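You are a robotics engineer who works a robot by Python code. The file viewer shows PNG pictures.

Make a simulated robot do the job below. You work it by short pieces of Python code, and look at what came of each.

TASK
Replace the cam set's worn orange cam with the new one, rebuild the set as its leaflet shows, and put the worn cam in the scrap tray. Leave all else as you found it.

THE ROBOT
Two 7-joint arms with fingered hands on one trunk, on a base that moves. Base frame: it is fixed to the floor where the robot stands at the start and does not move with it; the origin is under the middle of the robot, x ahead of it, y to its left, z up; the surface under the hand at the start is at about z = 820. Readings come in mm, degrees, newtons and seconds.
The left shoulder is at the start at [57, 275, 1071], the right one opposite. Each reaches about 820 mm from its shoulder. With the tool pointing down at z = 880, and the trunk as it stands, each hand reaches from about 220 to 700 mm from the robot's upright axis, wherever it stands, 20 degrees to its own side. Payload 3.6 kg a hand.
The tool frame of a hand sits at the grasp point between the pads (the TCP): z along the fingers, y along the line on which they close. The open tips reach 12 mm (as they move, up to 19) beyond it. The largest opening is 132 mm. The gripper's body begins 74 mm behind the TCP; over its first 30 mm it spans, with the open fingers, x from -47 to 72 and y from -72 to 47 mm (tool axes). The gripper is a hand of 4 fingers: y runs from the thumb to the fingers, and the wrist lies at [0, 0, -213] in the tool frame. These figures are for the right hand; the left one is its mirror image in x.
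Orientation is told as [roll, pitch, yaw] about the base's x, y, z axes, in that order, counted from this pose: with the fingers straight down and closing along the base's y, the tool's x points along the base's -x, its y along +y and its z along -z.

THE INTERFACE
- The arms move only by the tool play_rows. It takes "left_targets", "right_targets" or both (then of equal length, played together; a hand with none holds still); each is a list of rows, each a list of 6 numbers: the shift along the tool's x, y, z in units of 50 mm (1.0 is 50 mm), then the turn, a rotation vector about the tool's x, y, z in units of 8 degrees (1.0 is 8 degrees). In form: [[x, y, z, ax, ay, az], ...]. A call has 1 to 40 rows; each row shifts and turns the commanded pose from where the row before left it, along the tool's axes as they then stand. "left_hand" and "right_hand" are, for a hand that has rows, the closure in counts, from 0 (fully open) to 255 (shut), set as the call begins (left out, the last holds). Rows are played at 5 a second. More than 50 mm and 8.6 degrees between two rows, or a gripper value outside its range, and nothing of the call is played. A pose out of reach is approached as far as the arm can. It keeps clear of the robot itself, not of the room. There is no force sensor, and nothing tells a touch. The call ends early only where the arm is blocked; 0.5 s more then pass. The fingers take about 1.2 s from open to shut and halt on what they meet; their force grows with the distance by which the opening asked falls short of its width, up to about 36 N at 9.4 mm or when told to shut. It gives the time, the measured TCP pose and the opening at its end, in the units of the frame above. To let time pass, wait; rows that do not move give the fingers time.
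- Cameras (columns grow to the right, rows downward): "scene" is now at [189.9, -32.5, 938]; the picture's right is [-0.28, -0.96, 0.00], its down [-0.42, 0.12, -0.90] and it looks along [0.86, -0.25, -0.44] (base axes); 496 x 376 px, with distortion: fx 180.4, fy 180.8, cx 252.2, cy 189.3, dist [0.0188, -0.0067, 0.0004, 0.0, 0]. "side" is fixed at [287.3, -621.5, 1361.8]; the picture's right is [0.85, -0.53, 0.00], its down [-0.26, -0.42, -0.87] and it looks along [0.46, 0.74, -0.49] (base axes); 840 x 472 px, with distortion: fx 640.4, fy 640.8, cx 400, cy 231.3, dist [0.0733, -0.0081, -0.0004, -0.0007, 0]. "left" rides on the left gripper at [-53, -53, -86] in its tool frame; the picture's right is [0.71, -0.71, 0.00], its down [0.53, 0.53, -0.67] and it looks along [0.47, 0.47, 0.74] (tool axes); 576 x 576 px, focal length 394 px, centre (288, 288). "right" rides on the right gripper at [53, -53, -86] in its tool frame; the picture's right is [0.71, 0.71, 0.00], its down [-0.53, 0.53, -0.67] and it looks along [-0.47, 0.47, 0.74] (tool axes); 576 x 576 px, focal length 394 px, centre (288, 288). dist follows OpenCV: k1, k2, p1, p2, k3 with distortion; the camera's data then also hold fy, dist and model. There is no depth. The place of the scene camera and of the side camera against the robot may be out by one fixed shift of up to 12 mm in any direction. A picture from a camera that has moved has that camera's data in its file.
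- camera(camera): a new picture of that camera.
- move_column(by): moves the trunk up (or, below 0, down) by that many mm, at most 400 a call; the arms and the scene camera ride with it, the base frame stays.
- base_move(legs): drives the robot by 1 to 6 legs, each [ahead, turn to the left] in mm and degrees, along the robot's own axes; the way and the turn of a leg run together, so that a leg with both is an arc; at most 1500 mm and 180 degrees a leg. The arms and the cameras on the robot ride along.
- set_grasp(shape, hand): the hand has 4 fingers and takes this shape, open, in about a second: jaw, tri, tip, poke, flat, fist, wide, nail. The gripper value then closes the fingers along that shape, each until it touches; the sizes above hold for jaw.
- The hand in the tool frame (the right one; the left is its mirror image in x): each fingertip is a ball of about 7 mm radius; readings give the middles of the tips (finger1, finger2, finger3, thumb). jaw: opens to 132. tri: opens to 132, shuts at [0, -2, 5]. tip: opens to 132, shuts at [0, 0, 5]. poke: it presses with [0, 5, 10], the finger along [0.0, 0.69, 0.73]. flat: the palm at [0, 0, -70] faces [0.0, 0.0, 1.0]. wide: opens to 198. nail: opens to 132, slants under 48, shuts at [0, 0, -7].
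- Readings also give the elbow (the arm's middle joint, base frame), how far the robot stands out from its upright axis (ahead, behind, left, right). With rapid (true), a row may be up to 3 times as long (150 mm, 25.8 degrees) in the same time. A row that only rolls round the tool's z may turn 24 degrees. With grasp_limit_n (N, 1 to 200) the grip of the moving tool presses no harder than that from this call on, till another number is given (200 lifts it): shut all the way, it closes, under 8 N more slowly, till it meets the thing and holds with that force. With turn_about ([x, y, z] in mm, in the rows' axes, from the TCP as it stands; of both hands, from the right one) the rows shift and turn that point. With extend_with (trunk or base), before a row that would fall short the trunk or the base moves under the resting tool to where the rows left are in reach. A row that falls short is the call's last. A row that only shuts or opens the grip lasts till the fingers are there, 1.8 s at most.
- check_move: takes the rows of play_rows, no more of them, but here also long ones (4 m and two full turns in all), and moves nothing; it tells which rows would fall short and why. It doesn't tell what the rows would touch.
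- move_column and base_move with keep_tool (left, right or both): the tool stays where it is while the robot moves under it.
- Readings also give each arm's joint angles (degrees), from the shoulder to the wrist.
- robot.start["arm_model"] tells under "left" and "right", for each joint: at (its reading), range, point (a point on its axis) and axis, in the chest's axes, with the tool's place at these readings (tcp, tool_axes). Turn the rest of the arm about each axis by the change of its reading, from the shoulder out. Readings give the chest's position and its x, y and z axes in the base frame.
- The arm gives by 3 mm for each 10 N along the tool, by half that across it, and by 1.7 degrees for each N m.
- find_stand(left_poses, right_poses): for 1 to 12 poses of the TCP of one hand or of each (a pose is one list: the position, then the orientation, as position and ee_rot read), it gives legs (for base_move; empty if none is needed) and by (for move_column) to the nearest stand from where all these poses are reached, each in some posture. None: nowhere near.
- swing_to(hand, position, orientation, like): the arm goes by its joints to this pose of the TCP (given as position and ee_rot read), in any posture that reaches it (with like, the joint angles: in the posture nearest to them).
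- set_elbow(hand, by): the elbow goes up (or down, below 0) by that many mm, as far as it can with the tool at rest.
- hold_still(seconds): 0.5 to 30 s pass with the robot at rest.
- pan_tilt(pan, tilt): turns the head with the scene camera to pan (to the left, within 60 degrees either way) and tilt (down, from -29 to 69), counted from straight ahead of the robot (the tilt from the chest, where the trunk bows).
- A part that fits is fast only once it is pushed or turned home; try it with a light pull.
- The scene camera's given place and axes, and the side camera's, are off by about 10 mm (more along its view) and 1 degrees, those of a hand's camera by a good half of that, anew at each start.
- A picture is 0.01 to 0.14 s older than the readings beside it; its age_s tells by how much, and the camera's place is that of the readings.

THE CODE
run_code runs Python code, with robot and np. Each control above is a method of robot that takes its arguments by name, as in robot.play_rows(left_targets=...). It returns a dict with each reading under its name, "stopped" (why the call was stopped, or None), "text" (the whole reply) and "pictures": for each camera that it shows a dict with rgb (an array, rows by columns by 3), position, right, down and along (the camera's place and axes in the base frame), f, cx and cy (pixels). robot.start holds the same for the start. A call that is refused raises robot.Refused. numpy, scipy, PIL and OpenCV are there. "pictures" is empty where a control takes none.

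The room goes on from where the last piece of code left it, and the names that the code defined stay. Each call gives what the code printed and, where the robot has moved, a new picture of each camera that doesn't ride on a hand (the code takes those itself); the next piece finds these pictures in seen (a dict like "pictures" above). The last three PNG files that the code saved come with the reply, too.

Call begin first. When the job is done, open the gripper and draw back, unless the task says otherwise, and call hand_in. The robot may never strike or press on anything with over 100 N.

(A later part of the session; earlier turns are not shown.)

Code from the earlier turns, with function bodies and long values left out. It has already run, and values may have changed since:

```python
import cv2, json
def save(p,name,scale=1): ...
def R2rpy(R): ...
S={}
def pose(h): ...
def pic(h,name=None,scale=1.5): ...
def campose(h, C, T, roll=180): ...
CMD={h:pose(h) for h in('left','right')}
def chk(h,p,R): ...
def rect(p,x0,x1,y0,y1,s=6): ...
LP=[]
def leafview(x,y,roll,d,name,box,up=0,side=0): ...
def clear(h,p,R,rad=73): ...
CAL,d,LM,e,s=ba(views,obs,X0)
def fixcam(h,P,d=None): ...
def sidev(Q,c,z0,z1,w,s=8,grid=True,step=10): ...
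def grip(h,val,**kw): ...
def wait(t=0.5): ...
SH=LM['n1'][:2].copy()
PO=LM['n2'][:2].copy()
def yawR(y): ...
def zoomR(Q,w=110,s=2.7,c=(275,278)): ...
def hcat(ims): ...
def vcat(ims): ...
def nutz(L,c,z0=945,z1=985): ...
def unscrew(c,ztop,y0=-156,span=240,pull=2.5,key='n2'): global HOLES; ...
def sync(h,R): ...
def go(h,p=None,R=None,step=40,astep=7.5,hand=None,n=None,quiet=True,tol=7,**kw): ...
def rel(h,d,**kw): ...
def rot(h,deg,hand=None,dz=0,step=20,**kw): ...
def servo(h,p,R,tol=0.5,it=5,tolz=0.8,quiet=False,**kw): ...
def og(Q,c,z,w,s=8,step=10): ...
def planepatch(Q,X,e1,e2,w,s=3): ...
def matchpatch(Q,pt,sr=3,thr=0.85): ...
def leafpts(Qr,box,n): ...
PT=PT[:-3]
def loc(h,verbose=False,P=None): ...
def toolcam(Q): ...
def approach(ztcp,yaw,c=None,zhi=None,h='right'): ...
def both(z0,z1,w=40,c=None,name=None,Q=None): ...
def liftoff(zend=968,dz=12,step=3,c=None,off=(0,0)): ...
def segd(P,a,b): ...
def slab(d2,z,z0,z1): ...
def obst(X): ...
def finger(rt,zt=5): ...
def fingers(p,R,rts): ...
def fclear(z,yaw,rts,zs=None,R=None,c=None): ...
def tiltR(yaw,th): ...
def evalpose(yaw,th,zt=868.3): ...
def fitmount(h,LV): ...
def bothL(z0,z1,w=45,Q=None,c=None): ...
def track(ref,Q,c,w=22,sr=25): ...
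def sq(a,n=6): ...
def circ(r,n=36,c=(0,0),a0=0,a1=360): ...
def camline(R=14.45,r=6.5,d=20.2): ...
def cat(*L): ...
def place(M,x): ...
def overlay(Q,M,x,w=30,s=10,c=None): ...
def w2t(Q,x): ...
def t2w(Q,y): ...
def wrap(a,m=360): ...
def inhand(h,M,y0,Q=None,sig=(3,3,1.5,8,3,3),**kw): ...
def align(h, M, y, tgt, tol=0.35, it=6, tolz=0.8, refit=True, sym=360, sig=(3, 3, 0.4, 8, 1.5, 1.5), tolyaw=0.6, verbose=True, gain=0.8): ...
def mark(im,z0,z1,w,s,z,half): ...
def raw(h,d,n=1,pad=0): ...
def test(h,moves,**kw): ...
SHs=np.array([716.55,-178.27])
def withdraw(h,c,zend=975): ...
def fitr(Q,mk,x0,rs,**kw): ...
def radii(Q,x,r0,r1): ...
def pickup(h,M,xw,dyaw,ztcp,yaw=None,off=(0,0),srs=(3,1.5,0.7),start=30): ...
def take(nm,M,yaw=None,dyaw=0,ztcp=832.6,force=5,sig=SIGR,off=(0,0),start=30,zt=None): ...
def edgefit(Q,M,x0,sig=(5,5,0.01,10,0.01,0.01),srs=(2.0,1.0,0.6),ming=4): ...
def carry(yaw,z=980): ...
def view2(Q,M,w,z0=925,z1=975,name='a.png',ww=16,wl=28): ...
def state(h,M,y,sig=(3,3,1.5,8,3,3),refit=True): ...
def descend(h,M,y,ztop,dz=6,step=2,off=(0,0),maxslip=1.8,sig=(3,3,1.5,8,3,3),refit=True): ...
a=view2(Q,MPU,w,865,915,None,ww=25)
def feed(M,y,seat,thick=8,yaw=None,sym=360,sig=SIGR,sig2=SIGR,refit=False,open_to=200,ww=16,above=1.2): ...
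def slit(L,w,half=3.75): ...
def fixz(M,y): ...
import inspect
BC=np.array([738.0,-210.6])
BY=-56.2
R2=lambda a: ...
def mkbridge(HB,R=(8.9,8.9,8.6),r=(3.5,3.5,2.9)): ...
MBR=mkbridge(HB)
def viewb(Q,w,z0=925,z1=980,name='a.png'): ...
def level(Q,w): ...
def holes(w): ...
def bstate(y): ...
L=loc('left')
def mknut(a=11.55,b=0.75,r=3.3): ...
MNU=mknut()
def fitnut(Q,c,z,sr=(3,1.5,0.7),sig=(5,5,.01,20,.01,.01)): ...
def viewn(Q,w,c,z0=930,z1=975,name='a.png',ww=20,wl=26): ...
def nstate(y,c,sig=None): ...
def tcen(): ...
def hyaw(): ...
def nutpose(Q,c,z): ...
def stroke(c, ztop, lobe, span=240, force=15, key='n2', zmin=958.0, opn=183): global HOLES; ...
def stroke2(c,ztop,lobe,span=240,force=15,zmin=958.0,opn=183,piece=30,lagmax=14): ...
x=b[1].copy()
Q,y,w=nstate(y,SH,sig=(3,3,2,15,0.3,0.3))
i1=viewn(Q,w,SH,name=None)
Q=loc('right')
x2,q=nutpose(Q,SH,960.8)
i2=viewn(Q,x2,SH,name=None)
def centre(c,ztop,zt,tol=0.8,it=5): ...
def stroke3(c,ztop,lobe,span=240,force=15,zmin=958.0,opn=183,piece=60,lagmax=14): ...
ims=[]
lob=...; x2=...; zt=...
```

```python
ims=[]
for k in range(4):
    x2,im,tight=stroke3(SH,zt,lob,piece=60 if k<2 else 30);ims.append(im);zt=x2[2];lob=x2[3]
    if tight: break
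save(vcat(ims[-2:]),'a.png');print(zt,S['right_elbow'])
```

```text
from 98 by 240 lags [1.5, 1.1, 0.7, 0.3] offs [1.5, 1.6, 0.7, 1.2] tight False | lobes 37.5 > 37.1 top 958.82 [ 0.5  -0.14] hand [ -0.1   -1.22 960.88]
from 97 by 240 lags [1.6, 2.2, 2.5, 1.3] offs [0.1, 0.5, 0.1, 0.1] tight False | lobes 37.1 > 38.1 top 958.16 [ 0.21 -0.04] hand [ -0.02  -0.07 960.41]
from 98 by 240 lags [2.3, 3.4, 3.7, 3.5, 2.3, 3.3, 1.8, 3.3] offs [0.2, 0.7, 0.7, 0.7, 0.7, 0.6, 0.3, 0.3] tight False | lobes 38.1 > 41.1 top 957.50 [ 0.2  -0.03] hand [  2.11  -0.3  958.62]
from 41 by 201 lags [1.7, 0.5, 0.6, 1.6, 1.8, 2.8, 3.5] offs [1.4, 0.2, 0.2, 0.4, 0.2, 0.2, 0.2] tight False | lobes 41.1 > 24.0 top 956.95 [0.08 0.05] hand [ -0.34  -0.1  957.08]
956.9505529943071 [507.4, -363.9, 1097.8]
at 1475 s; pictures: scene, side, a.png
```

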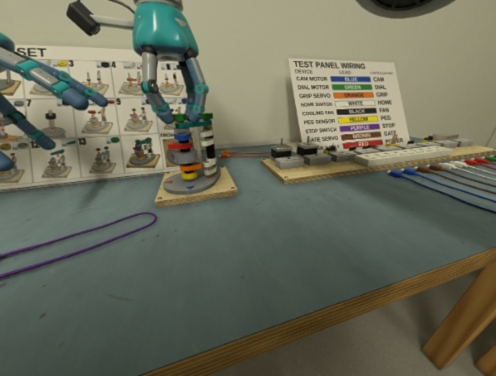

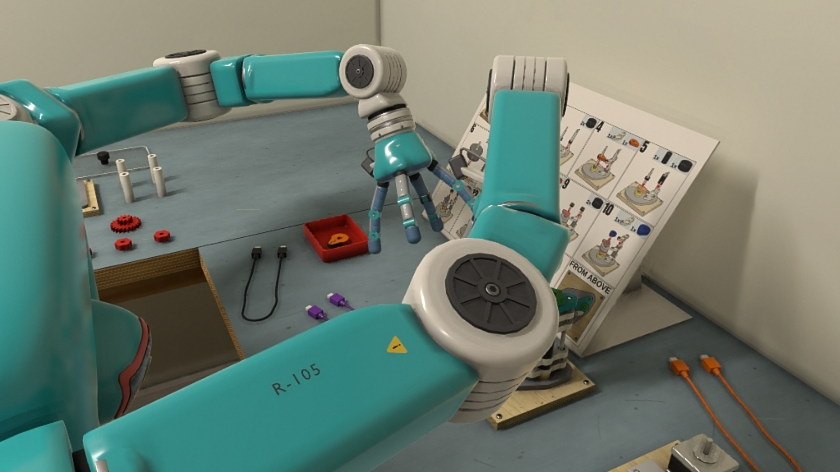

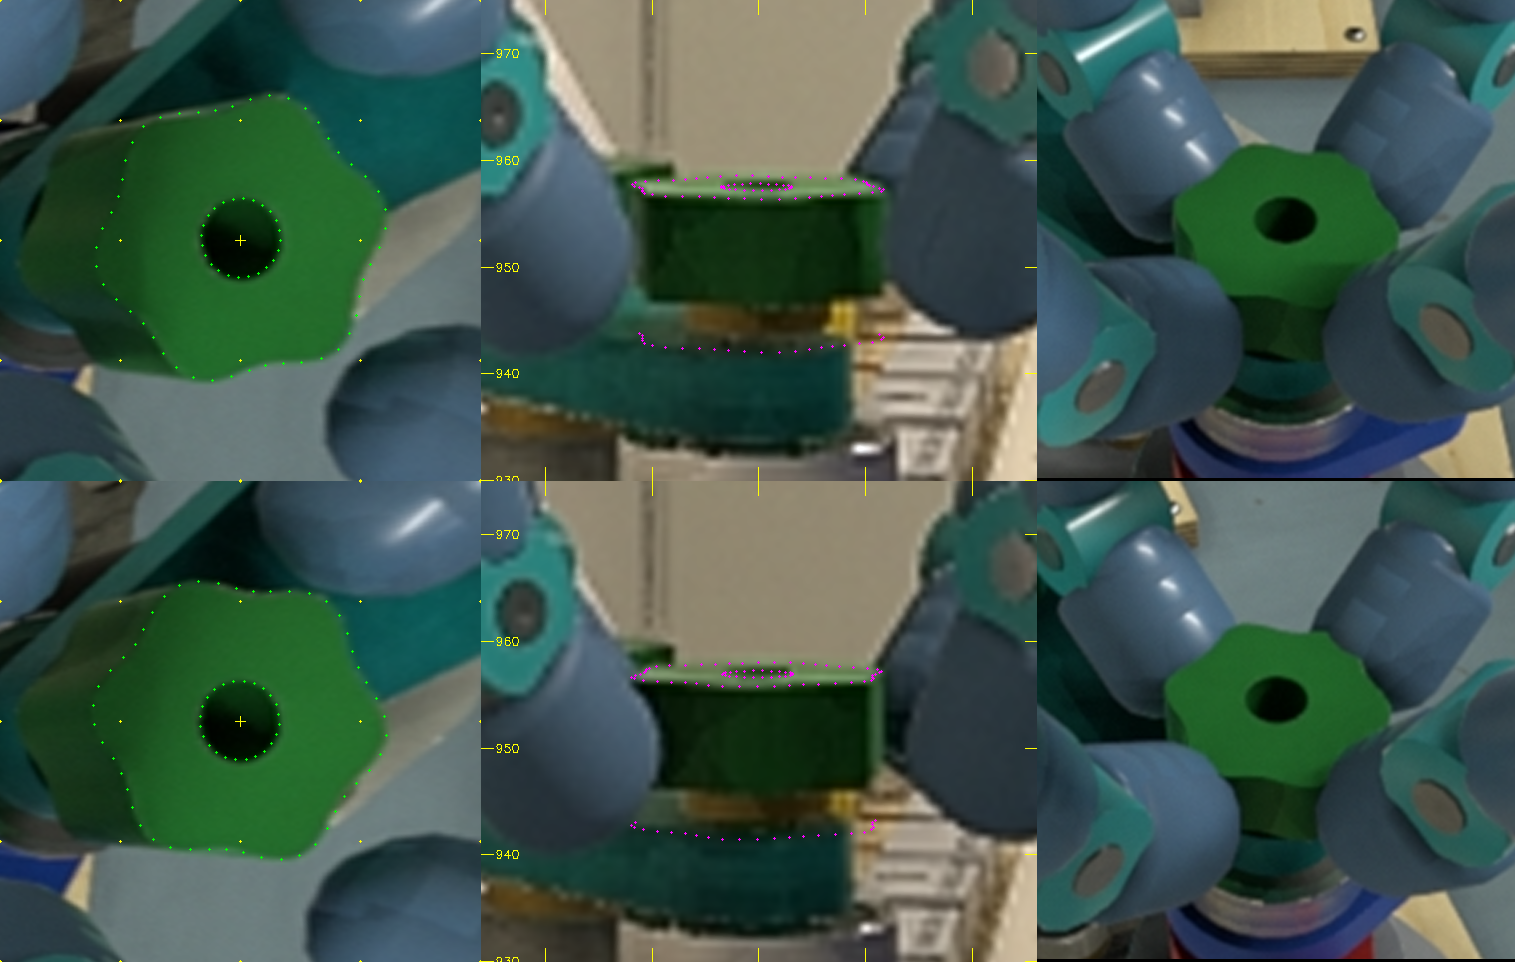

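```python
ims=[]
for k in range(2):
    x2,im,tight=stroke3(SH,zt,lob,piece=20,lagmax=20,force=20,zmin=958.3);ims.append(im);zt=x2[2];lob=x2[3]
    if tight: break
save(vcat(ims[-2:]),'a.png');print(zt,S['right_elbow'])
```

```text
from 84 by 240 lags [2.8, 3.0, 3.1, 3.2, 2.3, 1.9, 1.6, 1.9, 0.9, -1.7, -0.2, -1.5] offs [1.9, 1.9, 1.9, 1.9, 2.4, 2.4, 2.4, 2.4, 2.3, 2.2, 1.4, 1.4] tight False | lobes 24.0 > 22.9 top 956.28 [0.36 0.03] hand [  1.21   6.57 957.43]
from 83 by 240 lags [1.1, 1.6, 1.9, 1.5, 1.7, 2.0, 0.2, 1.1, 0.2, 4.1, 4.7, 5.8] offs [0.6, 0.6, 0.6, 0.6, 0.6, 0.5, 0.5, 0.5, 0.5, 0.5, 0.5, 0.3] tight False | lobes 22.9 > 29.8 top 955.63 [ 0.13 -0.01] hand [  2.48   0.34 958.26]
955.6338698256998 [508.7, -358.4, 1088.3]
at 1519 s; pictures: scene, side, a.png
```

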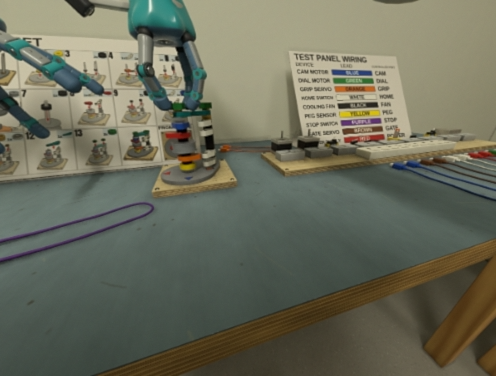

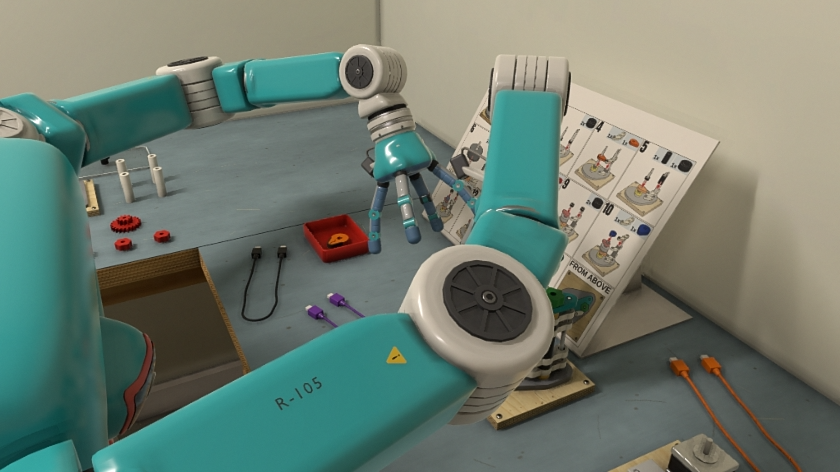

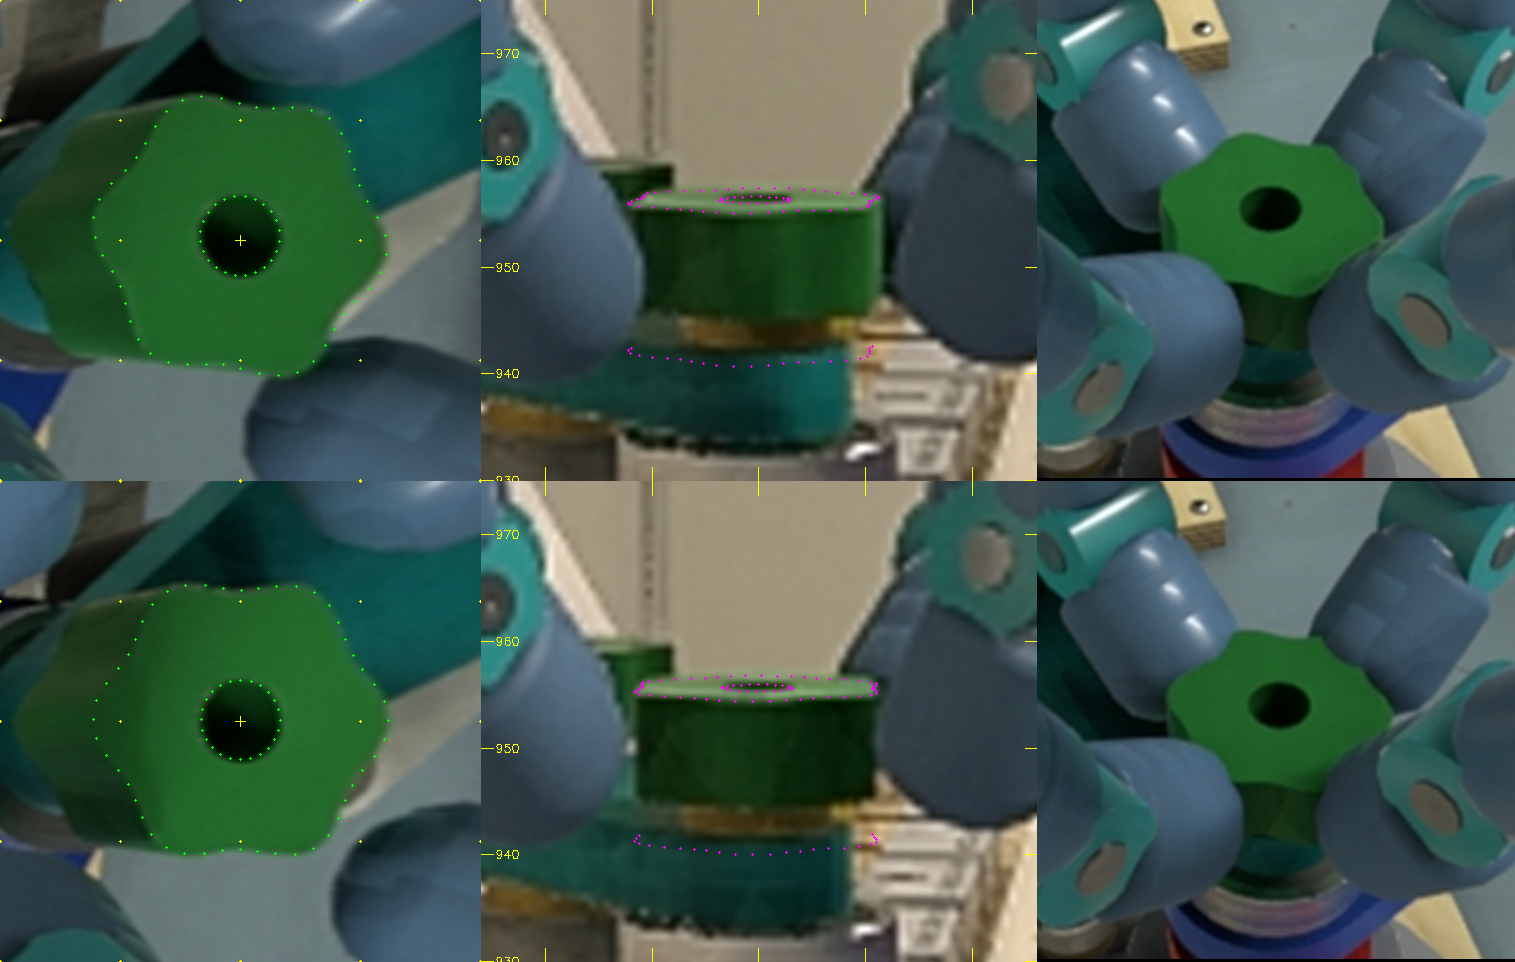

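```python
ims=[]
for nm in ['A1','A2','A3','A4']:
    q=globals()[nm];ims.append(og(q,BC,956,50,3.6))
P1_=globals()['P1']
save(vcat([hcat(ims),hcat([sidev(P1_,BC,915,970,45,8),sidev(globals()['Qr'],BC,915,970,45,8)])]),'a.png')
print(LM)
```

```text
{'LB': array([ 794.33, -137.27,  832.78]), 'LF': array([ 672.95, -124.27,  832.76]), 'RB': array([ 781.24, -258.52,  832.88]), 'RF': array([ 659.92, -245.63,  832.75]), 'blue': array([ 679.19, -174.22,  840.21]), 'n1': array([ 716.37, -178.27,  957.49]), 'n2': array([ 739.29, -226.88,  960.08]), 'red': array([ 720.53, -140.86,  840.16]), 'rod': array([ 763.44, -229.86,  941.94]), 'yel': array([ 753.92, -182.04,  840.42])}
at 1519 s; pictures: a.png
```

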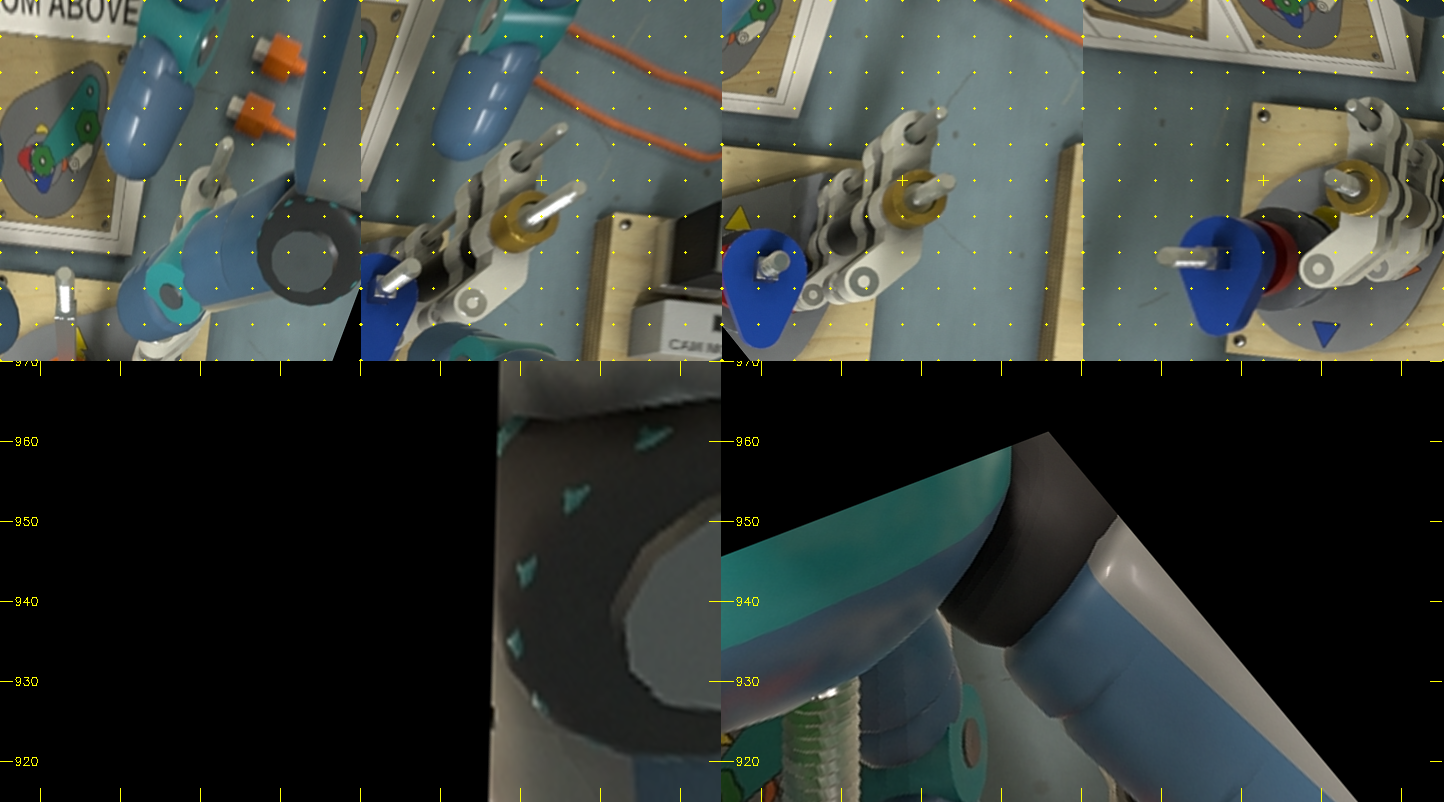

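```python
Q=withdraw('right',SH[:2],995)
import types
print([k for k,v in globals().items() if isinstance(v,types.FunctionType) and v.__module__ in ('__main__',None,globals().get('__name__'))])
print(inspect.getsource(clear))
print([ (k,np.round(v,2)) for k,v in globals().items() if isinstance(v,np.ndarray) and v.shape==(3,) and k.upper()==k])
print(PT[0].keys(),len(PT),np.round([p['X'] for p in PT[:40]]))
```

```text
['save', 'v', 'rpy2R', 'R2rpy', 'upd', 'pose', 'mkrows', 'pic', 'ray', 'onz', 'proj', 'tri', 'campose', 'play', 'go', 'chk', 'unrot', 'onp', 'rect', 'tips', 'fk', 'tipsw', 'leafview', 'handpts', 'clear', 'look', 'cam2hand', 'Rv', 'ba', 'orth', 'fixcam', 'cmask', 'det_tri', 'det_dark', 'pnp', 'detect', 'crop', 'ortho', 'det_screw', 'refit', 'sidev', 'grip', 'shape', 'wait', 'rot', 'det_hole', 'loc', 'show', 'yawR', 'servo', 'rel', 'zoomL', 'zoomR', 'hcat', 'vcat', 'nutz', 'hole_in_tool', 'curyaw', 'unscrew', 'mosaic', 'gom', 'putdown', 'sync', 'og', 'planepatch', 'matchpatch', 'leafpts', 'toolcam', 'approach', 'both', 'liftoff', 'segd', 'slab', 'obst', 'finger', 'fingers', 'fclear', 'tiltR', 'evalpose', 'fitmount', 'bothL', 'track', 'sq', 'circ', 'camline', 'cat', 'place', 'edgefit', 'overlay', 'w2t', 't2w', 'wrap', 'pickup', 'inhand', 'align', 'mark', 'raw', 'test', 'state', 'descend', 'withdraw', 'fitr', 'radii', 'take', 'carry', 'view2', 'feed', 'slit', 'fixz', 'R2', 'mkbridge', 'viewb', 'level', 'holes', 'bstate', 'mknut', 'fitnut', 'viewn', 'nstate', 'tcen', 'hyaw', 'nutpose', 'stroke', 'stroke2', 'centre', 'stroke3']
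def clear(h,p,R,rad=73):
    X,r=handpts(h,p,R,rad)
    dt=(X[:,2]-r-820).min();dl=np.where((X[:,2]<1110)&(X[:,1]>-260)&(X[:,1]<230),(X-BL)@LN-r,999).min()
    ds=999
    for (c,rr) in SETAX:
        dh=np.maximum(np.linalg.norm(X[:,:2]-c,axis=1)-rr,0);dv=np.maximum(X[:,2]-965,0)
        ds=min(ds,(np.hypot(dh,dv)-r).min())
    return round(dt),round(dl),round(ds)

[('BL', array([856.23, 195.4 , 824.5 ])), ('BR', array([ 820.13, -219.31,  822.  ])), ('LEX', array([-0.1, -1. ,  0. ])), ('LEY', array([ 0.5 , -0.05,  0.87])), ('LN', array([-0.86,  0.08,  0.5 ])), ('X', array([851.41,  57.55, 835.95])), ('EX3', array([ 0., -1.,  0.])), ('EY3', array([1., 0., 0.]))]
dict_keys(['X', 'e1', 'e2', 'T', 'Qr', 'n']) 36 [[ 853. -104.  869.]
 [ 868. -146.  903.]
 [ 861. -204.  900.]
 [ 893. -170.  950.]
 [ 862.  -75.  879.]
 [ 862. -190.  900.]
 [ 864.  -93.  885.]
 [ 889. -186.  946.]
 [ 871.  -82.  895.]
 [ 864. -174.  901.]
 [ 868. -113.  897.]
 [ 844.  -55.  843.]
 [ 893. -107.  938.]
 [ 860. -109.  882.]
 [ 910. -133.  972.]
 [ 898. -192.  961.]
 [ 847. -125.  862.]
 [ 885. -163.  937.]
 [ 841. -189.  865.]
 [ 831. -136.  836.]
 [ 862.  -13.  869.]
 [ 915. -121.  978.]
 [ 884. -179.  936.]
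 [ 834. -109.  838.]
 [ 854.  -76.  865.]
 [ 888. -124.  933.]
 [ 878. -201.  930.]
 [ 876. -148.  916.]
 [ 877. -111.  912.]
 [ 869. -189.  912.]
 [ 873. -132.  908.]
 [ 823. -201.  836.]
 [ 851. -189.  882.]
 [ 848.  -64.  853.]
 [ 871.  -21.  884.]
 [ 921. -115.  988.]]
at 1522 s; pictures: scene, side
```

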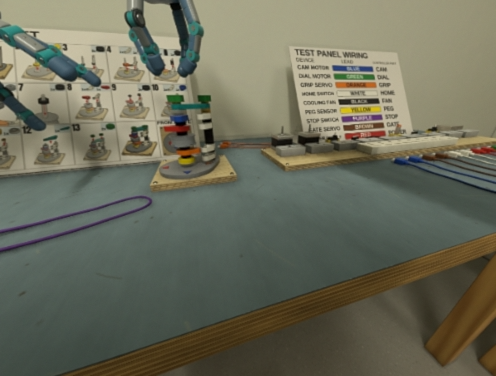

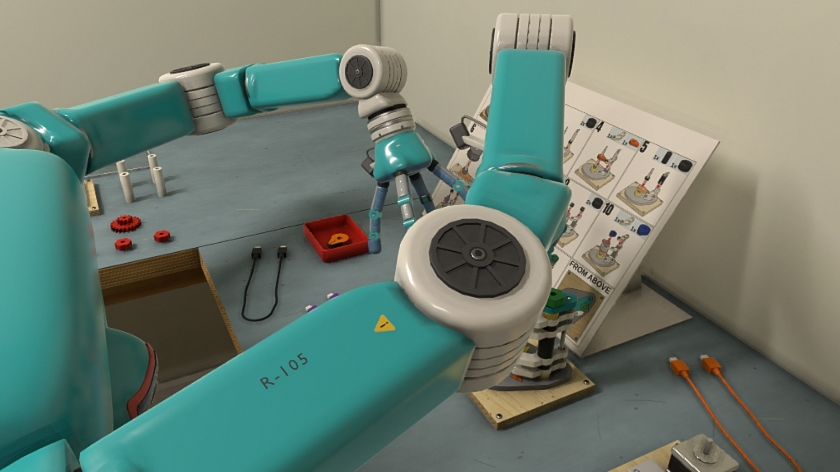

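```python
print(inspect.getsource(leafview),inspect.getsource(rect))
rot('right',-41-hyaw(),step=20)
go('right',[640,-300,1000],yawR(-41),step=25)
WLB=(pose('left')[0].copy(),CMD['left'][1].copy())
Tp=np.array([856,-90,876.])
for d in [(-0.62,0.3,0.72),(-0.7,0.35,0.62),(-0.6,0.45,0.66),(-0.66,0.15,0.73)]:
    d=np.array(d)/np.linalg.norm(d)
    for r in (200,215,230,250):
        p,R=campose('left',Tp+d*r,Tp);print(d,r,clear('left',p,R),np.round(p),R2rpy(R))
```

```text
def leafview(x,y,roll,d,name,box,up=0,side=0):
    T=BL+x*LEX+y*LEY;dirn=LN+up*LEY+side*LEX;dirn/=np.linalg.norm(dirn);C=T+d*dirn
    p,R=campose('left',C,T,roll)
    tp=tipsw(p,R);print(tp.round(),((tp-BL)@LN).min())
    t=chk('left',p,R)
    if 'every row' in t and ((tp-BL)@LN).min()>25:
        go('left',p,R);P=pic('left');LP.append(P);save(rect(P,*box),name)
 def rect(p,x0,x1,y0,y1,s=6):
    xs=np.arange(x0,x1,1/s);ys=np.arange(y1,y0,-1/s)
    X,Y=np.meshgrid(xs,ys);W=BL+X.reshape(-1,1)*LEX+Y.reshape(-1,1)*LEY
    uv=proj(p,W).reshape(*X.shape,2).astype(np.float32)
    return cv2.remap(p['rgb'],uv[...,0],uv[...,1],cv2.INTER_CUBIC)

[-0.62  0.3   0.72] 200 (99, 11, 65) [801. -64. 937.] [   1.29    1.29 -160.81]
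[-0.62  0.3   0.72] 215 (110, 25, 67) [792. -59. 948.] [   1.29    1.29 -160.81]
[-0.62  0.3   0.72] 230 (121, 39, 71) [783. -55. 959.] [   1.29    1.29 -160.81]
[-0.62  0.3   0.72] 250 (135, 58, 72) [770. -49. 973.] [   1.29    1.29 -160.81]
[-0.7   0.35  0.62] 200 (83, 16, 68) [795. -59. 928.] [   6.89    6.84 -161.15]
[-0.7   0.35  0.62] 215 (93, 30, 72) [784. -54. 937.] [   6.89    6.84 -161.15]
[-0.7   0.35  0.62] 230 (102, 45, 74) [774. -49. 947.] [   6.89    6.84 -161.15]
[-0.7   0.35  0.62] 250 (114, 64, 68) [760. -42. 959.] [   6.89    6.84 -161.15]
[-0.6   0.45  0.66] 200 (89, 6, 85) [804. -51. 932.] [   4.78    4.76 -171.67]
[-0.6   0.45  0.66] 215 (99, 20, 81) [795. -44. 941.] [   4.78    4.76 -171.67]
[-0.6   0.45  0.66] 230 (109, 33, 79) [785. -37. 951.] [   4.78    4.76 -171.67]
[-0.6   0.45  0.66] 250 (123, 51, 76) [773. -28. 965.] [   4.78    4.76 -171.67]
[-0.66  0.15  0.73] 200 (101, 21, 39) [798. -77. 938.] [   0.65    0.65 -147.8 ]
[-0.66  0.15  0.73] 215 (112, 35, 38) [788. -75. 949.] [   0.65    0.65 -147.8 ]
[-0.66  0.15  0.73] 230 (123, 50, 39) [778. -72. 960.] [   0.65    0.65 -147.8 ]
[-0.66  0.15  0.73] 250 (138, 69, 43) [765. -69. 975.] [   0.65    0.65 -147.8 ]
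at 1525 s; pictures: scene, side
```

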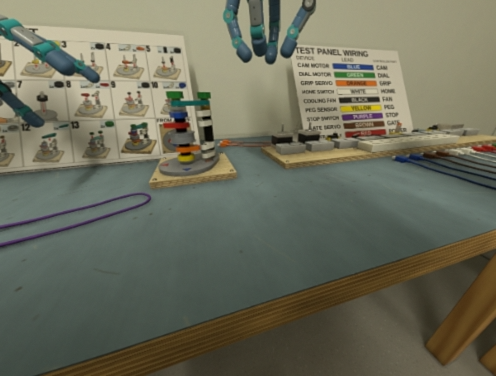

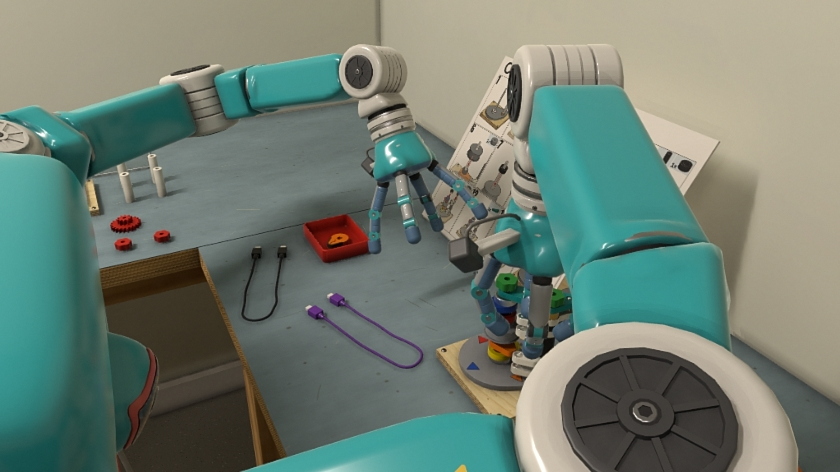

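```python
print(len(LP),[round(float(np.linalg.norm(p['position']-Tp))) for p in LP])
save(hcat([rect(p,240,330,5,110,5) for p in LP[-4:]]),'a.png')
```

```text
5 [252, 305, 267, 271, 254]
at 1525 s; pictures: a.png
```

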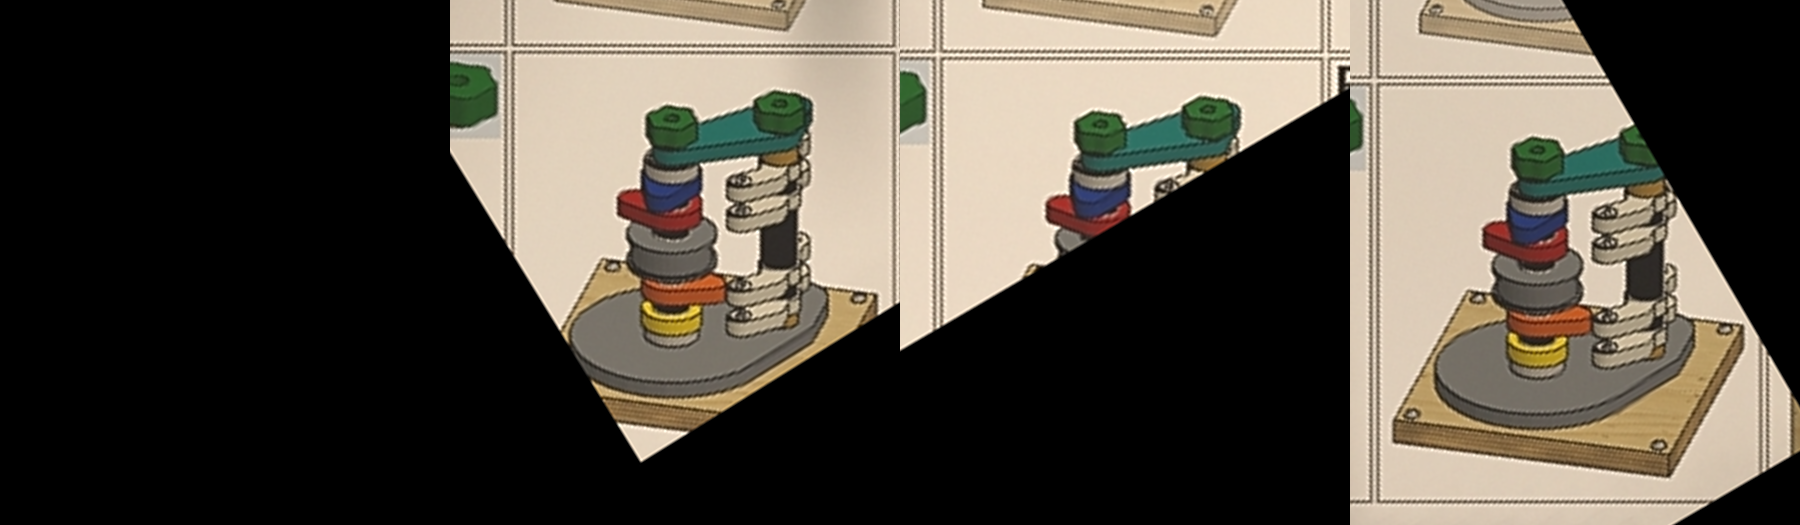

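```python
save(vcat([rect(LP[2],270,320,66,94,22),rect(LP[3],266,316,65,93,22)]),'a.png')
save(rect(LP[2],255,330,15,95,13),'b.png')
```

```text
at 1525 s; pictures: a.png, b.png
```

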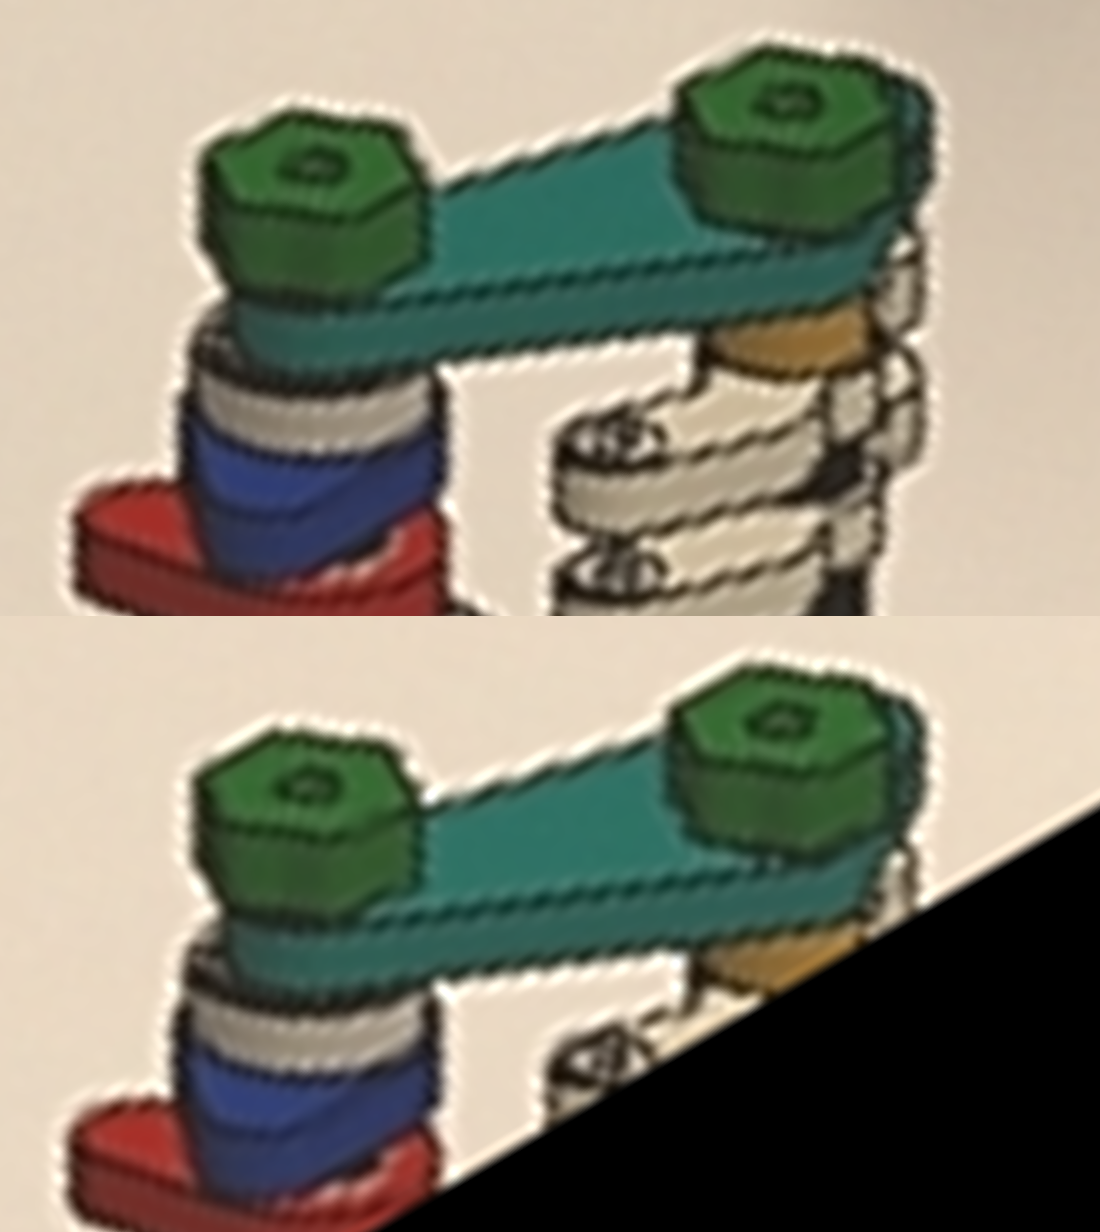

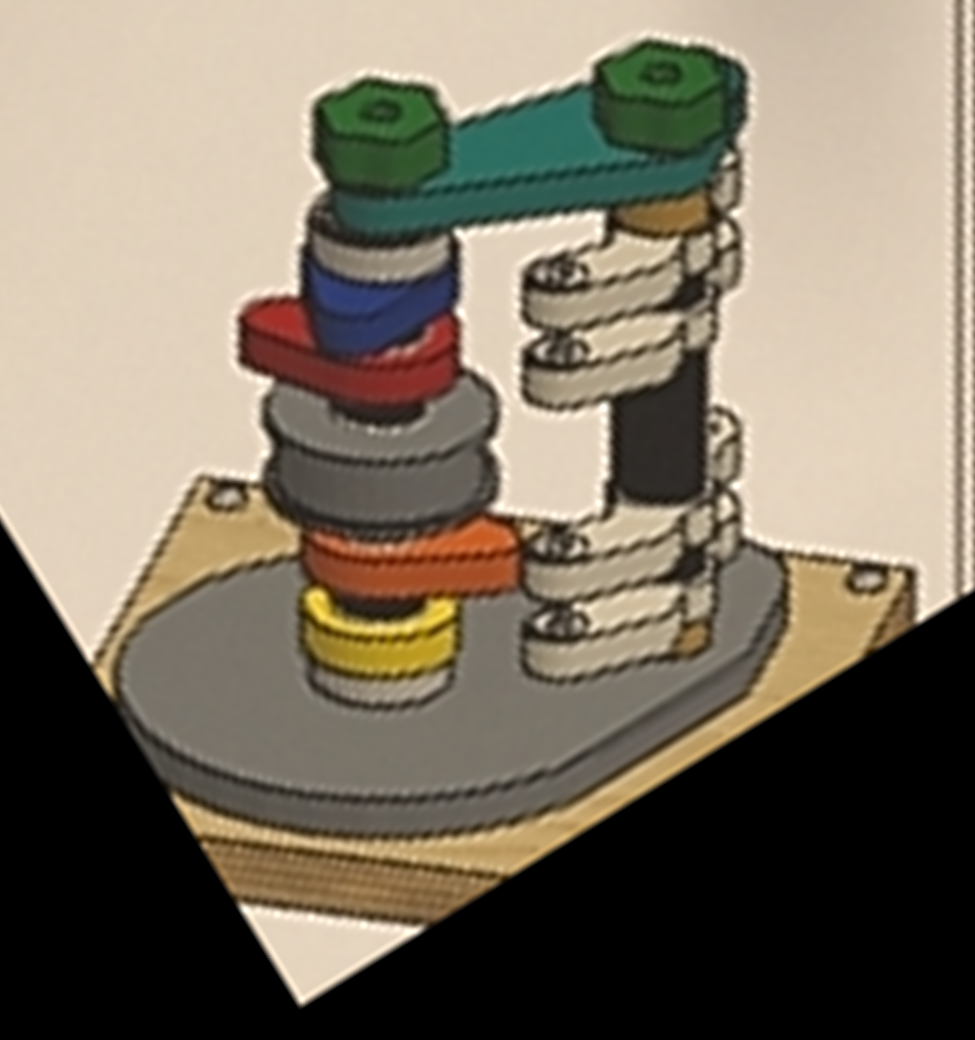

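```python
go('right',[*SH[:2],1000],yawR(-30),step=25)
servo('right',[*SH[:2],975],yawR(-30),tol=1.0,tolz=1.5)
rel('right',[0,0,-14],step=5)
centre(SH,zt,958.5)
x2,im,tight=stroke3(SH,zt,lob,span=180,piece=15,lagmax=20,force=20,zmin=958.3);zt=x2[2];lob=x2[3]
save(im,'a.png');print(zt,S['right_elbow'])
```

```text
servo 2 e [ 0.64 -0.22  1.16] ea [-0.01  0.15  0.21] n 15
from 90 by 75 lags [9.4, 9.8, 13.6, 19.2, 21.4] offs [0.9, 0.9, 1.3, 1.9, 2.7] tight True | lobes 29.8 > 39.2 top 955.48 [0.1  0.05] hand [ -0.83  -1.06 958.26]
955.4843219892891 [507.4, -372.9, 1120.8]
at 1542 s; pictures: scene, side, a.png
```

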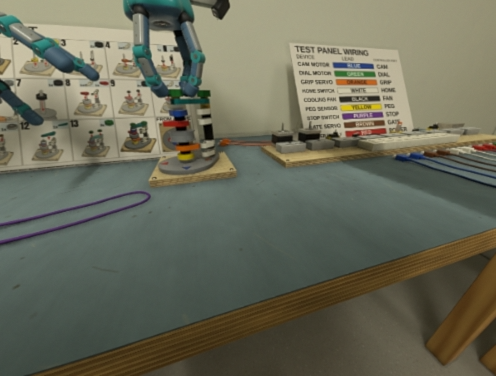

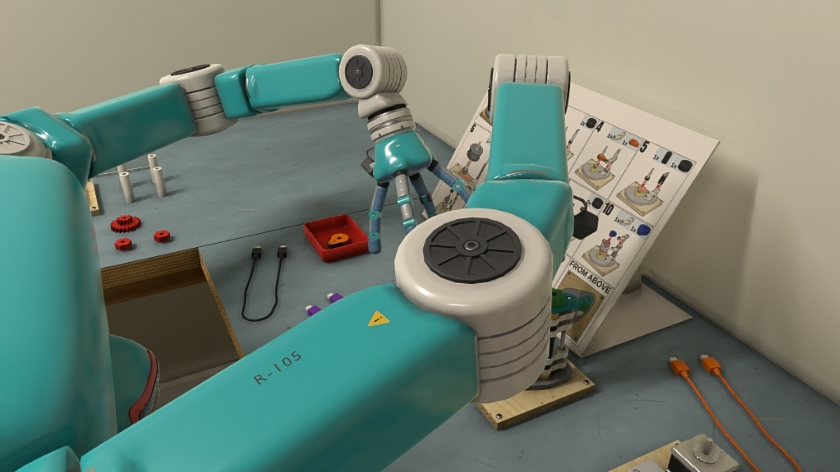

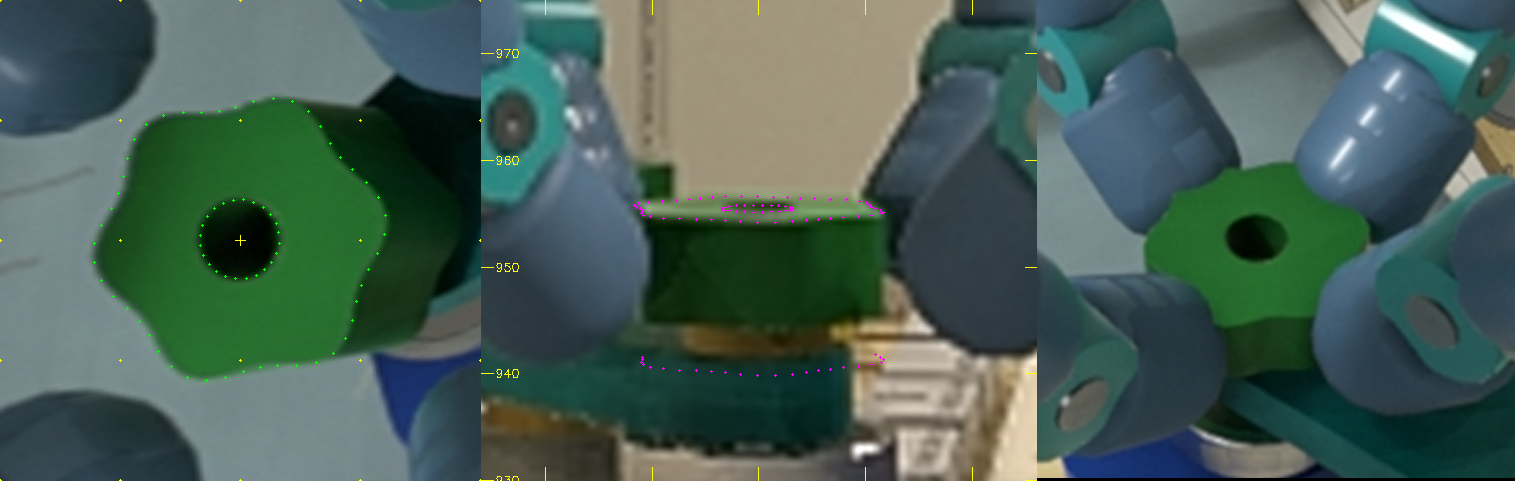

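```python
x2,im1,tight=stroke3(SH,zt,lob,span=90,piece=15,lagmax=22,force=20,zmin=958.3);zt=x2[2];lob=x2[3];LOB1=lob
Q=withdraw('right',SH[:2],985)
go('right',[*PO[:2],985],step=20)
Q=servo('right',[*PO[:2],975],yawR(hyaw()),tol=1.0,tolz=1.5)
xp,q=nutpose(Q,PO,955.3);print(xp,q)
rel('right',[0,0,-14],step=5)
centre(PO,955.3,958.5)
xp,im2,tight=stroke3(PO,955.3,xp[3],span=60,piece=15,lagmax=22,force=20,zmin=958.3)
save(vcat([im1,im2]),'a.png')
```

```text
from 99 by 30 lags [14.0, 24.4] offs [0.8, 2.8] tight True | lobes 39.2 > 36.5 top 955.47 [0.1  0.17] hand [ -0.93   0.06 957.99]
  servo 1 e [0.12 0.07 0.35] ea [ 0.11 -0.01  0.11] n 8
[ 739.4  -226.74  955.3    -0.24   -0.     -0.  ] 61
from 60 by 30 lags [14.7, 24.9] offs [1.5, 3.4] tight True | lobes 59.8 > 55.2 top 955.29 [0.3  0.06] hand [ -1.13   0.54 957.25]
at 1566 s; pictures: scene, side, a.png
```

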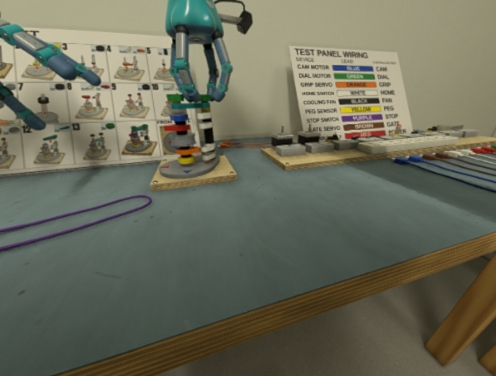

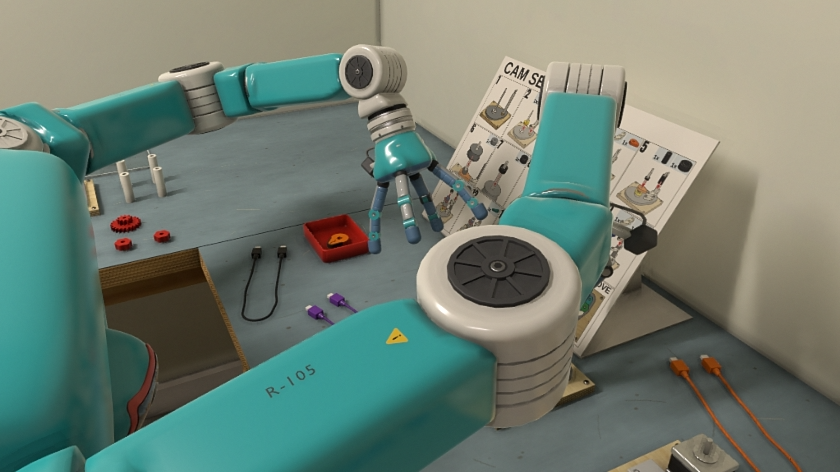

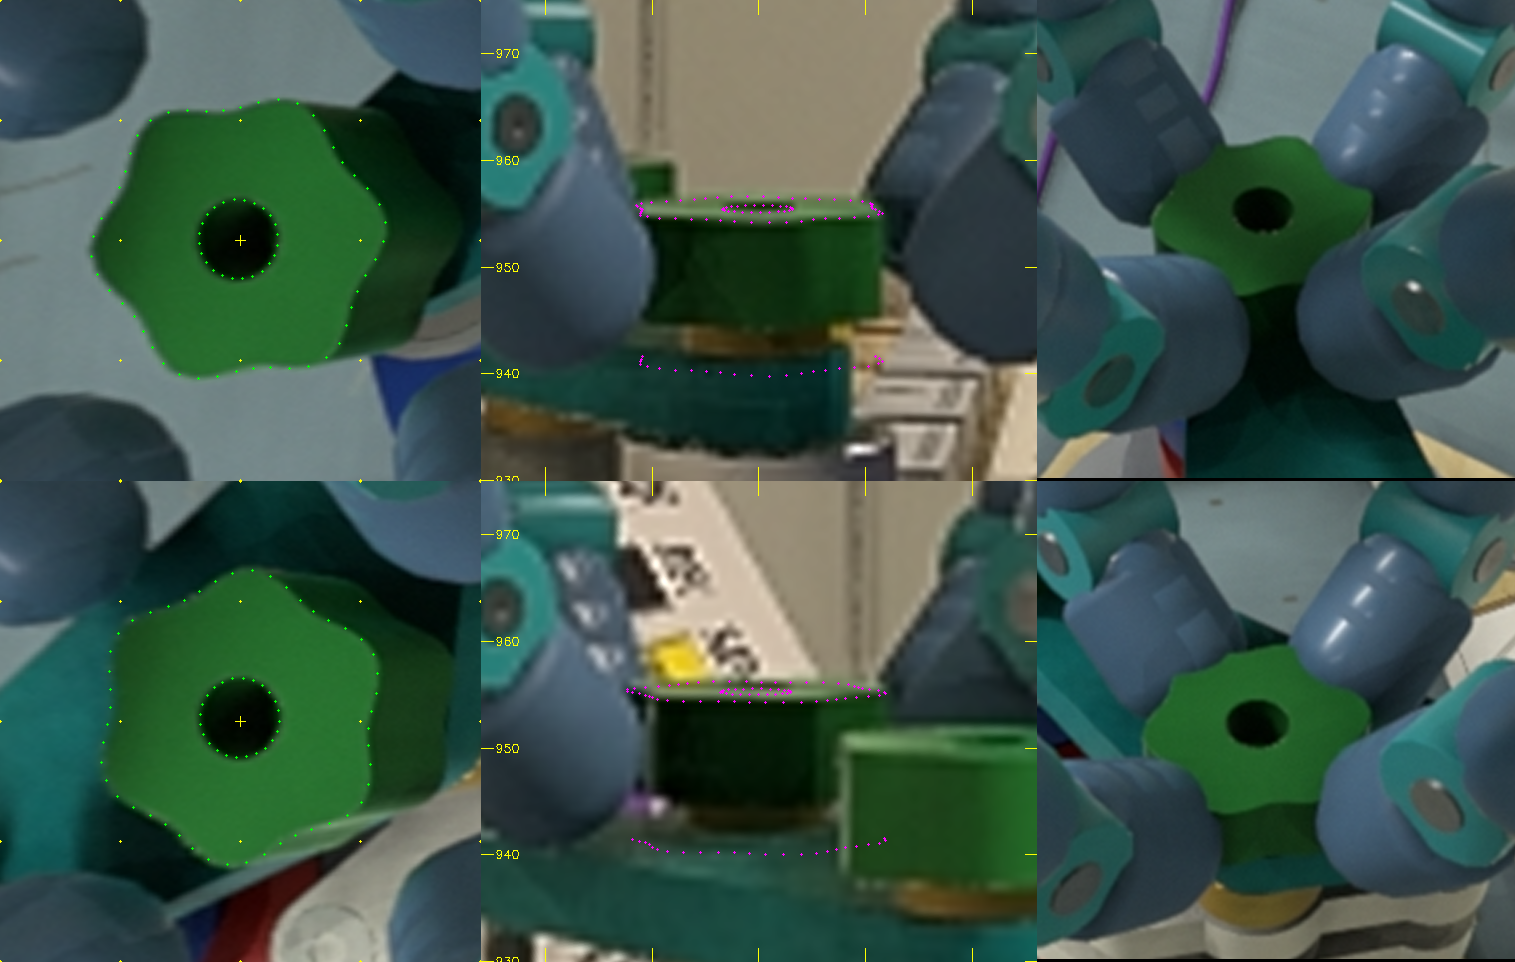

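```python
Q=withdraw('right',PO[:2],1000)
rot('right',-41-hyaw(),step=20)
go('right',[755,-200,1010],step=20)
Q=loc('right');x=edgefit(Q,MBR,[*BC,942.3,BY,0,0],sig=(3,3,1,3,4,4));print('bridge',x,edgefit.q)
top=np.rot90(Q['rgb'],2).copy()
go('right',[640,-330,1010],step=25)
L=loc('left');a=sidev(L,(722,-195),825,965,70,5)
Q3=loc('right')
P=pic('scene')
save(hcat([a,cv2.resize(top,(700,700),interpolation=cv2.INTER_CUBIC)]),'a.png')
for C,T in [((560,-290,990),(725,-200,895))]:
    p,R=campose('right',C,T);print(clear('right',p,R,30),p,R2rpy(R))
```

```text
clock: 1570.9
left_position: [708.8, -25.4, 948.8]
left_ee_rot: [25.3, 23.4, 142.5]
left_finger_gap: 131.9
left_shape: jaw
left_fingertips: [[-73.4, 0.7, 5.0], [0.5, 71.3, 5.5], [73.4, -0.6, 5.3], [0.2, -73.8, 4.7]]
left_joint angles: [75.5, 58.0, -50.8, 95.8, 104.3, -73.8, -73.1]
left_elbow: [540.1, 319.9, 1057.1]
right_position: [751.5, -206.0, 1008.0]
right_ee_rot: [-0.2, 0.1, -41.0]
right_finger_gap: 37.2
right_shape: jaw
right_fingertips: [[25.2, -0.6, 5.6], [-0.2, 25.1, 5.0], [-25.1, -0.3, 5.7], [-0.1, -25.4, 4.7]]
right_joint angles: [112.8, 7.0, -67.6, 17.4, 92.6, -104.1, -21.8]
right_elbow: [487.3, -307.9, 1152.9]
right hand out of reach, approached as far as the arm can: row 2 (row 2: the arm is stretched; short by 7.0 mm and 0.0 degrees)
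right joints allow a turn about the tool's z of: [190.0, -150.0]
trunk travel left (down, up): [-329.0, 347.0]
robot x, y, heading: [175.1, -104.9, -7.9]
stands out: [638.0, 250.0, 543.0, 353.0]
chest position: [192.4, -108.8, 1049.6]
chest axes: [[0.9885, -0.13, -0.0769], [0.1304, 0.9915, 0.0002], [0.0762, -0.0103, 0.997]]
head pan, tilt: [-16.2, 26.2]
Traceback (most recent call last):
  File "code150", line 3, in <module>
    go('right',[755,-200,1010],step=20)
    ~~^^^^^^^^^^^^^^^^^^^^^^^^^^^^^^^^^
  File "code40", line 16, in go
    CMD[h]=(pm,Rm); print(r['text']); raise Short(str(e))
                                      ^^^^^^^^^^^^^^^^^^^
Short: [-3.5 -6.  -2. ]
at 1571 s; pictures: scene, side
```

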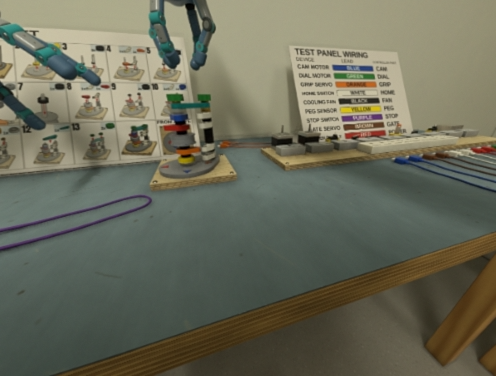

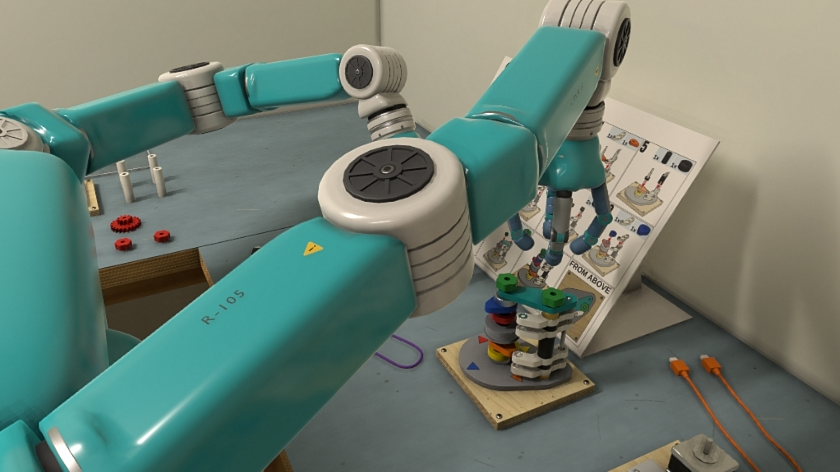

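```python
Q=loc('right');x=edgefit(Q,MBR,[*BC,942.3,BY,0,0],sig=(3,3,1,3,4,4));print('bridge',x,edgefit.q)
top=np.rot90(Q['rgb'],2).copy()
go('right',[600,-330,1000],yawR(-20),step=25)
grip('right',0)
L=loc('left');a=sidev(L,(722,-195),825,965,70,5)
save(hcat([a,cv2.resize(top,(700,700),interpolation=cv2.INTER_CUBIC)]),'a.png')
for C,T in [((500,-300,1000),(725,-200,895)),((480,-270,990),(725,-200,895))]:
    p,R=campose('right',C,T);print(clear('right',p,R,73),p,R2rpy(R));chk('right',p,R)
```

```text
bridge [ 738.66 -210.42  941.39  -55.42    1.51    1.28] (54, 132)
(96, 234, 61) [ 595.28 -257.65  953.72] [ 18.24 -17.38 -23.85]
every row is in reach
(89, 238, 65) [ 582.21 -240.8   948.59] [ 20.32 -19.15 -32.52]
every row is in reach
at 1575 s; pictures: scene, side, a.png
```

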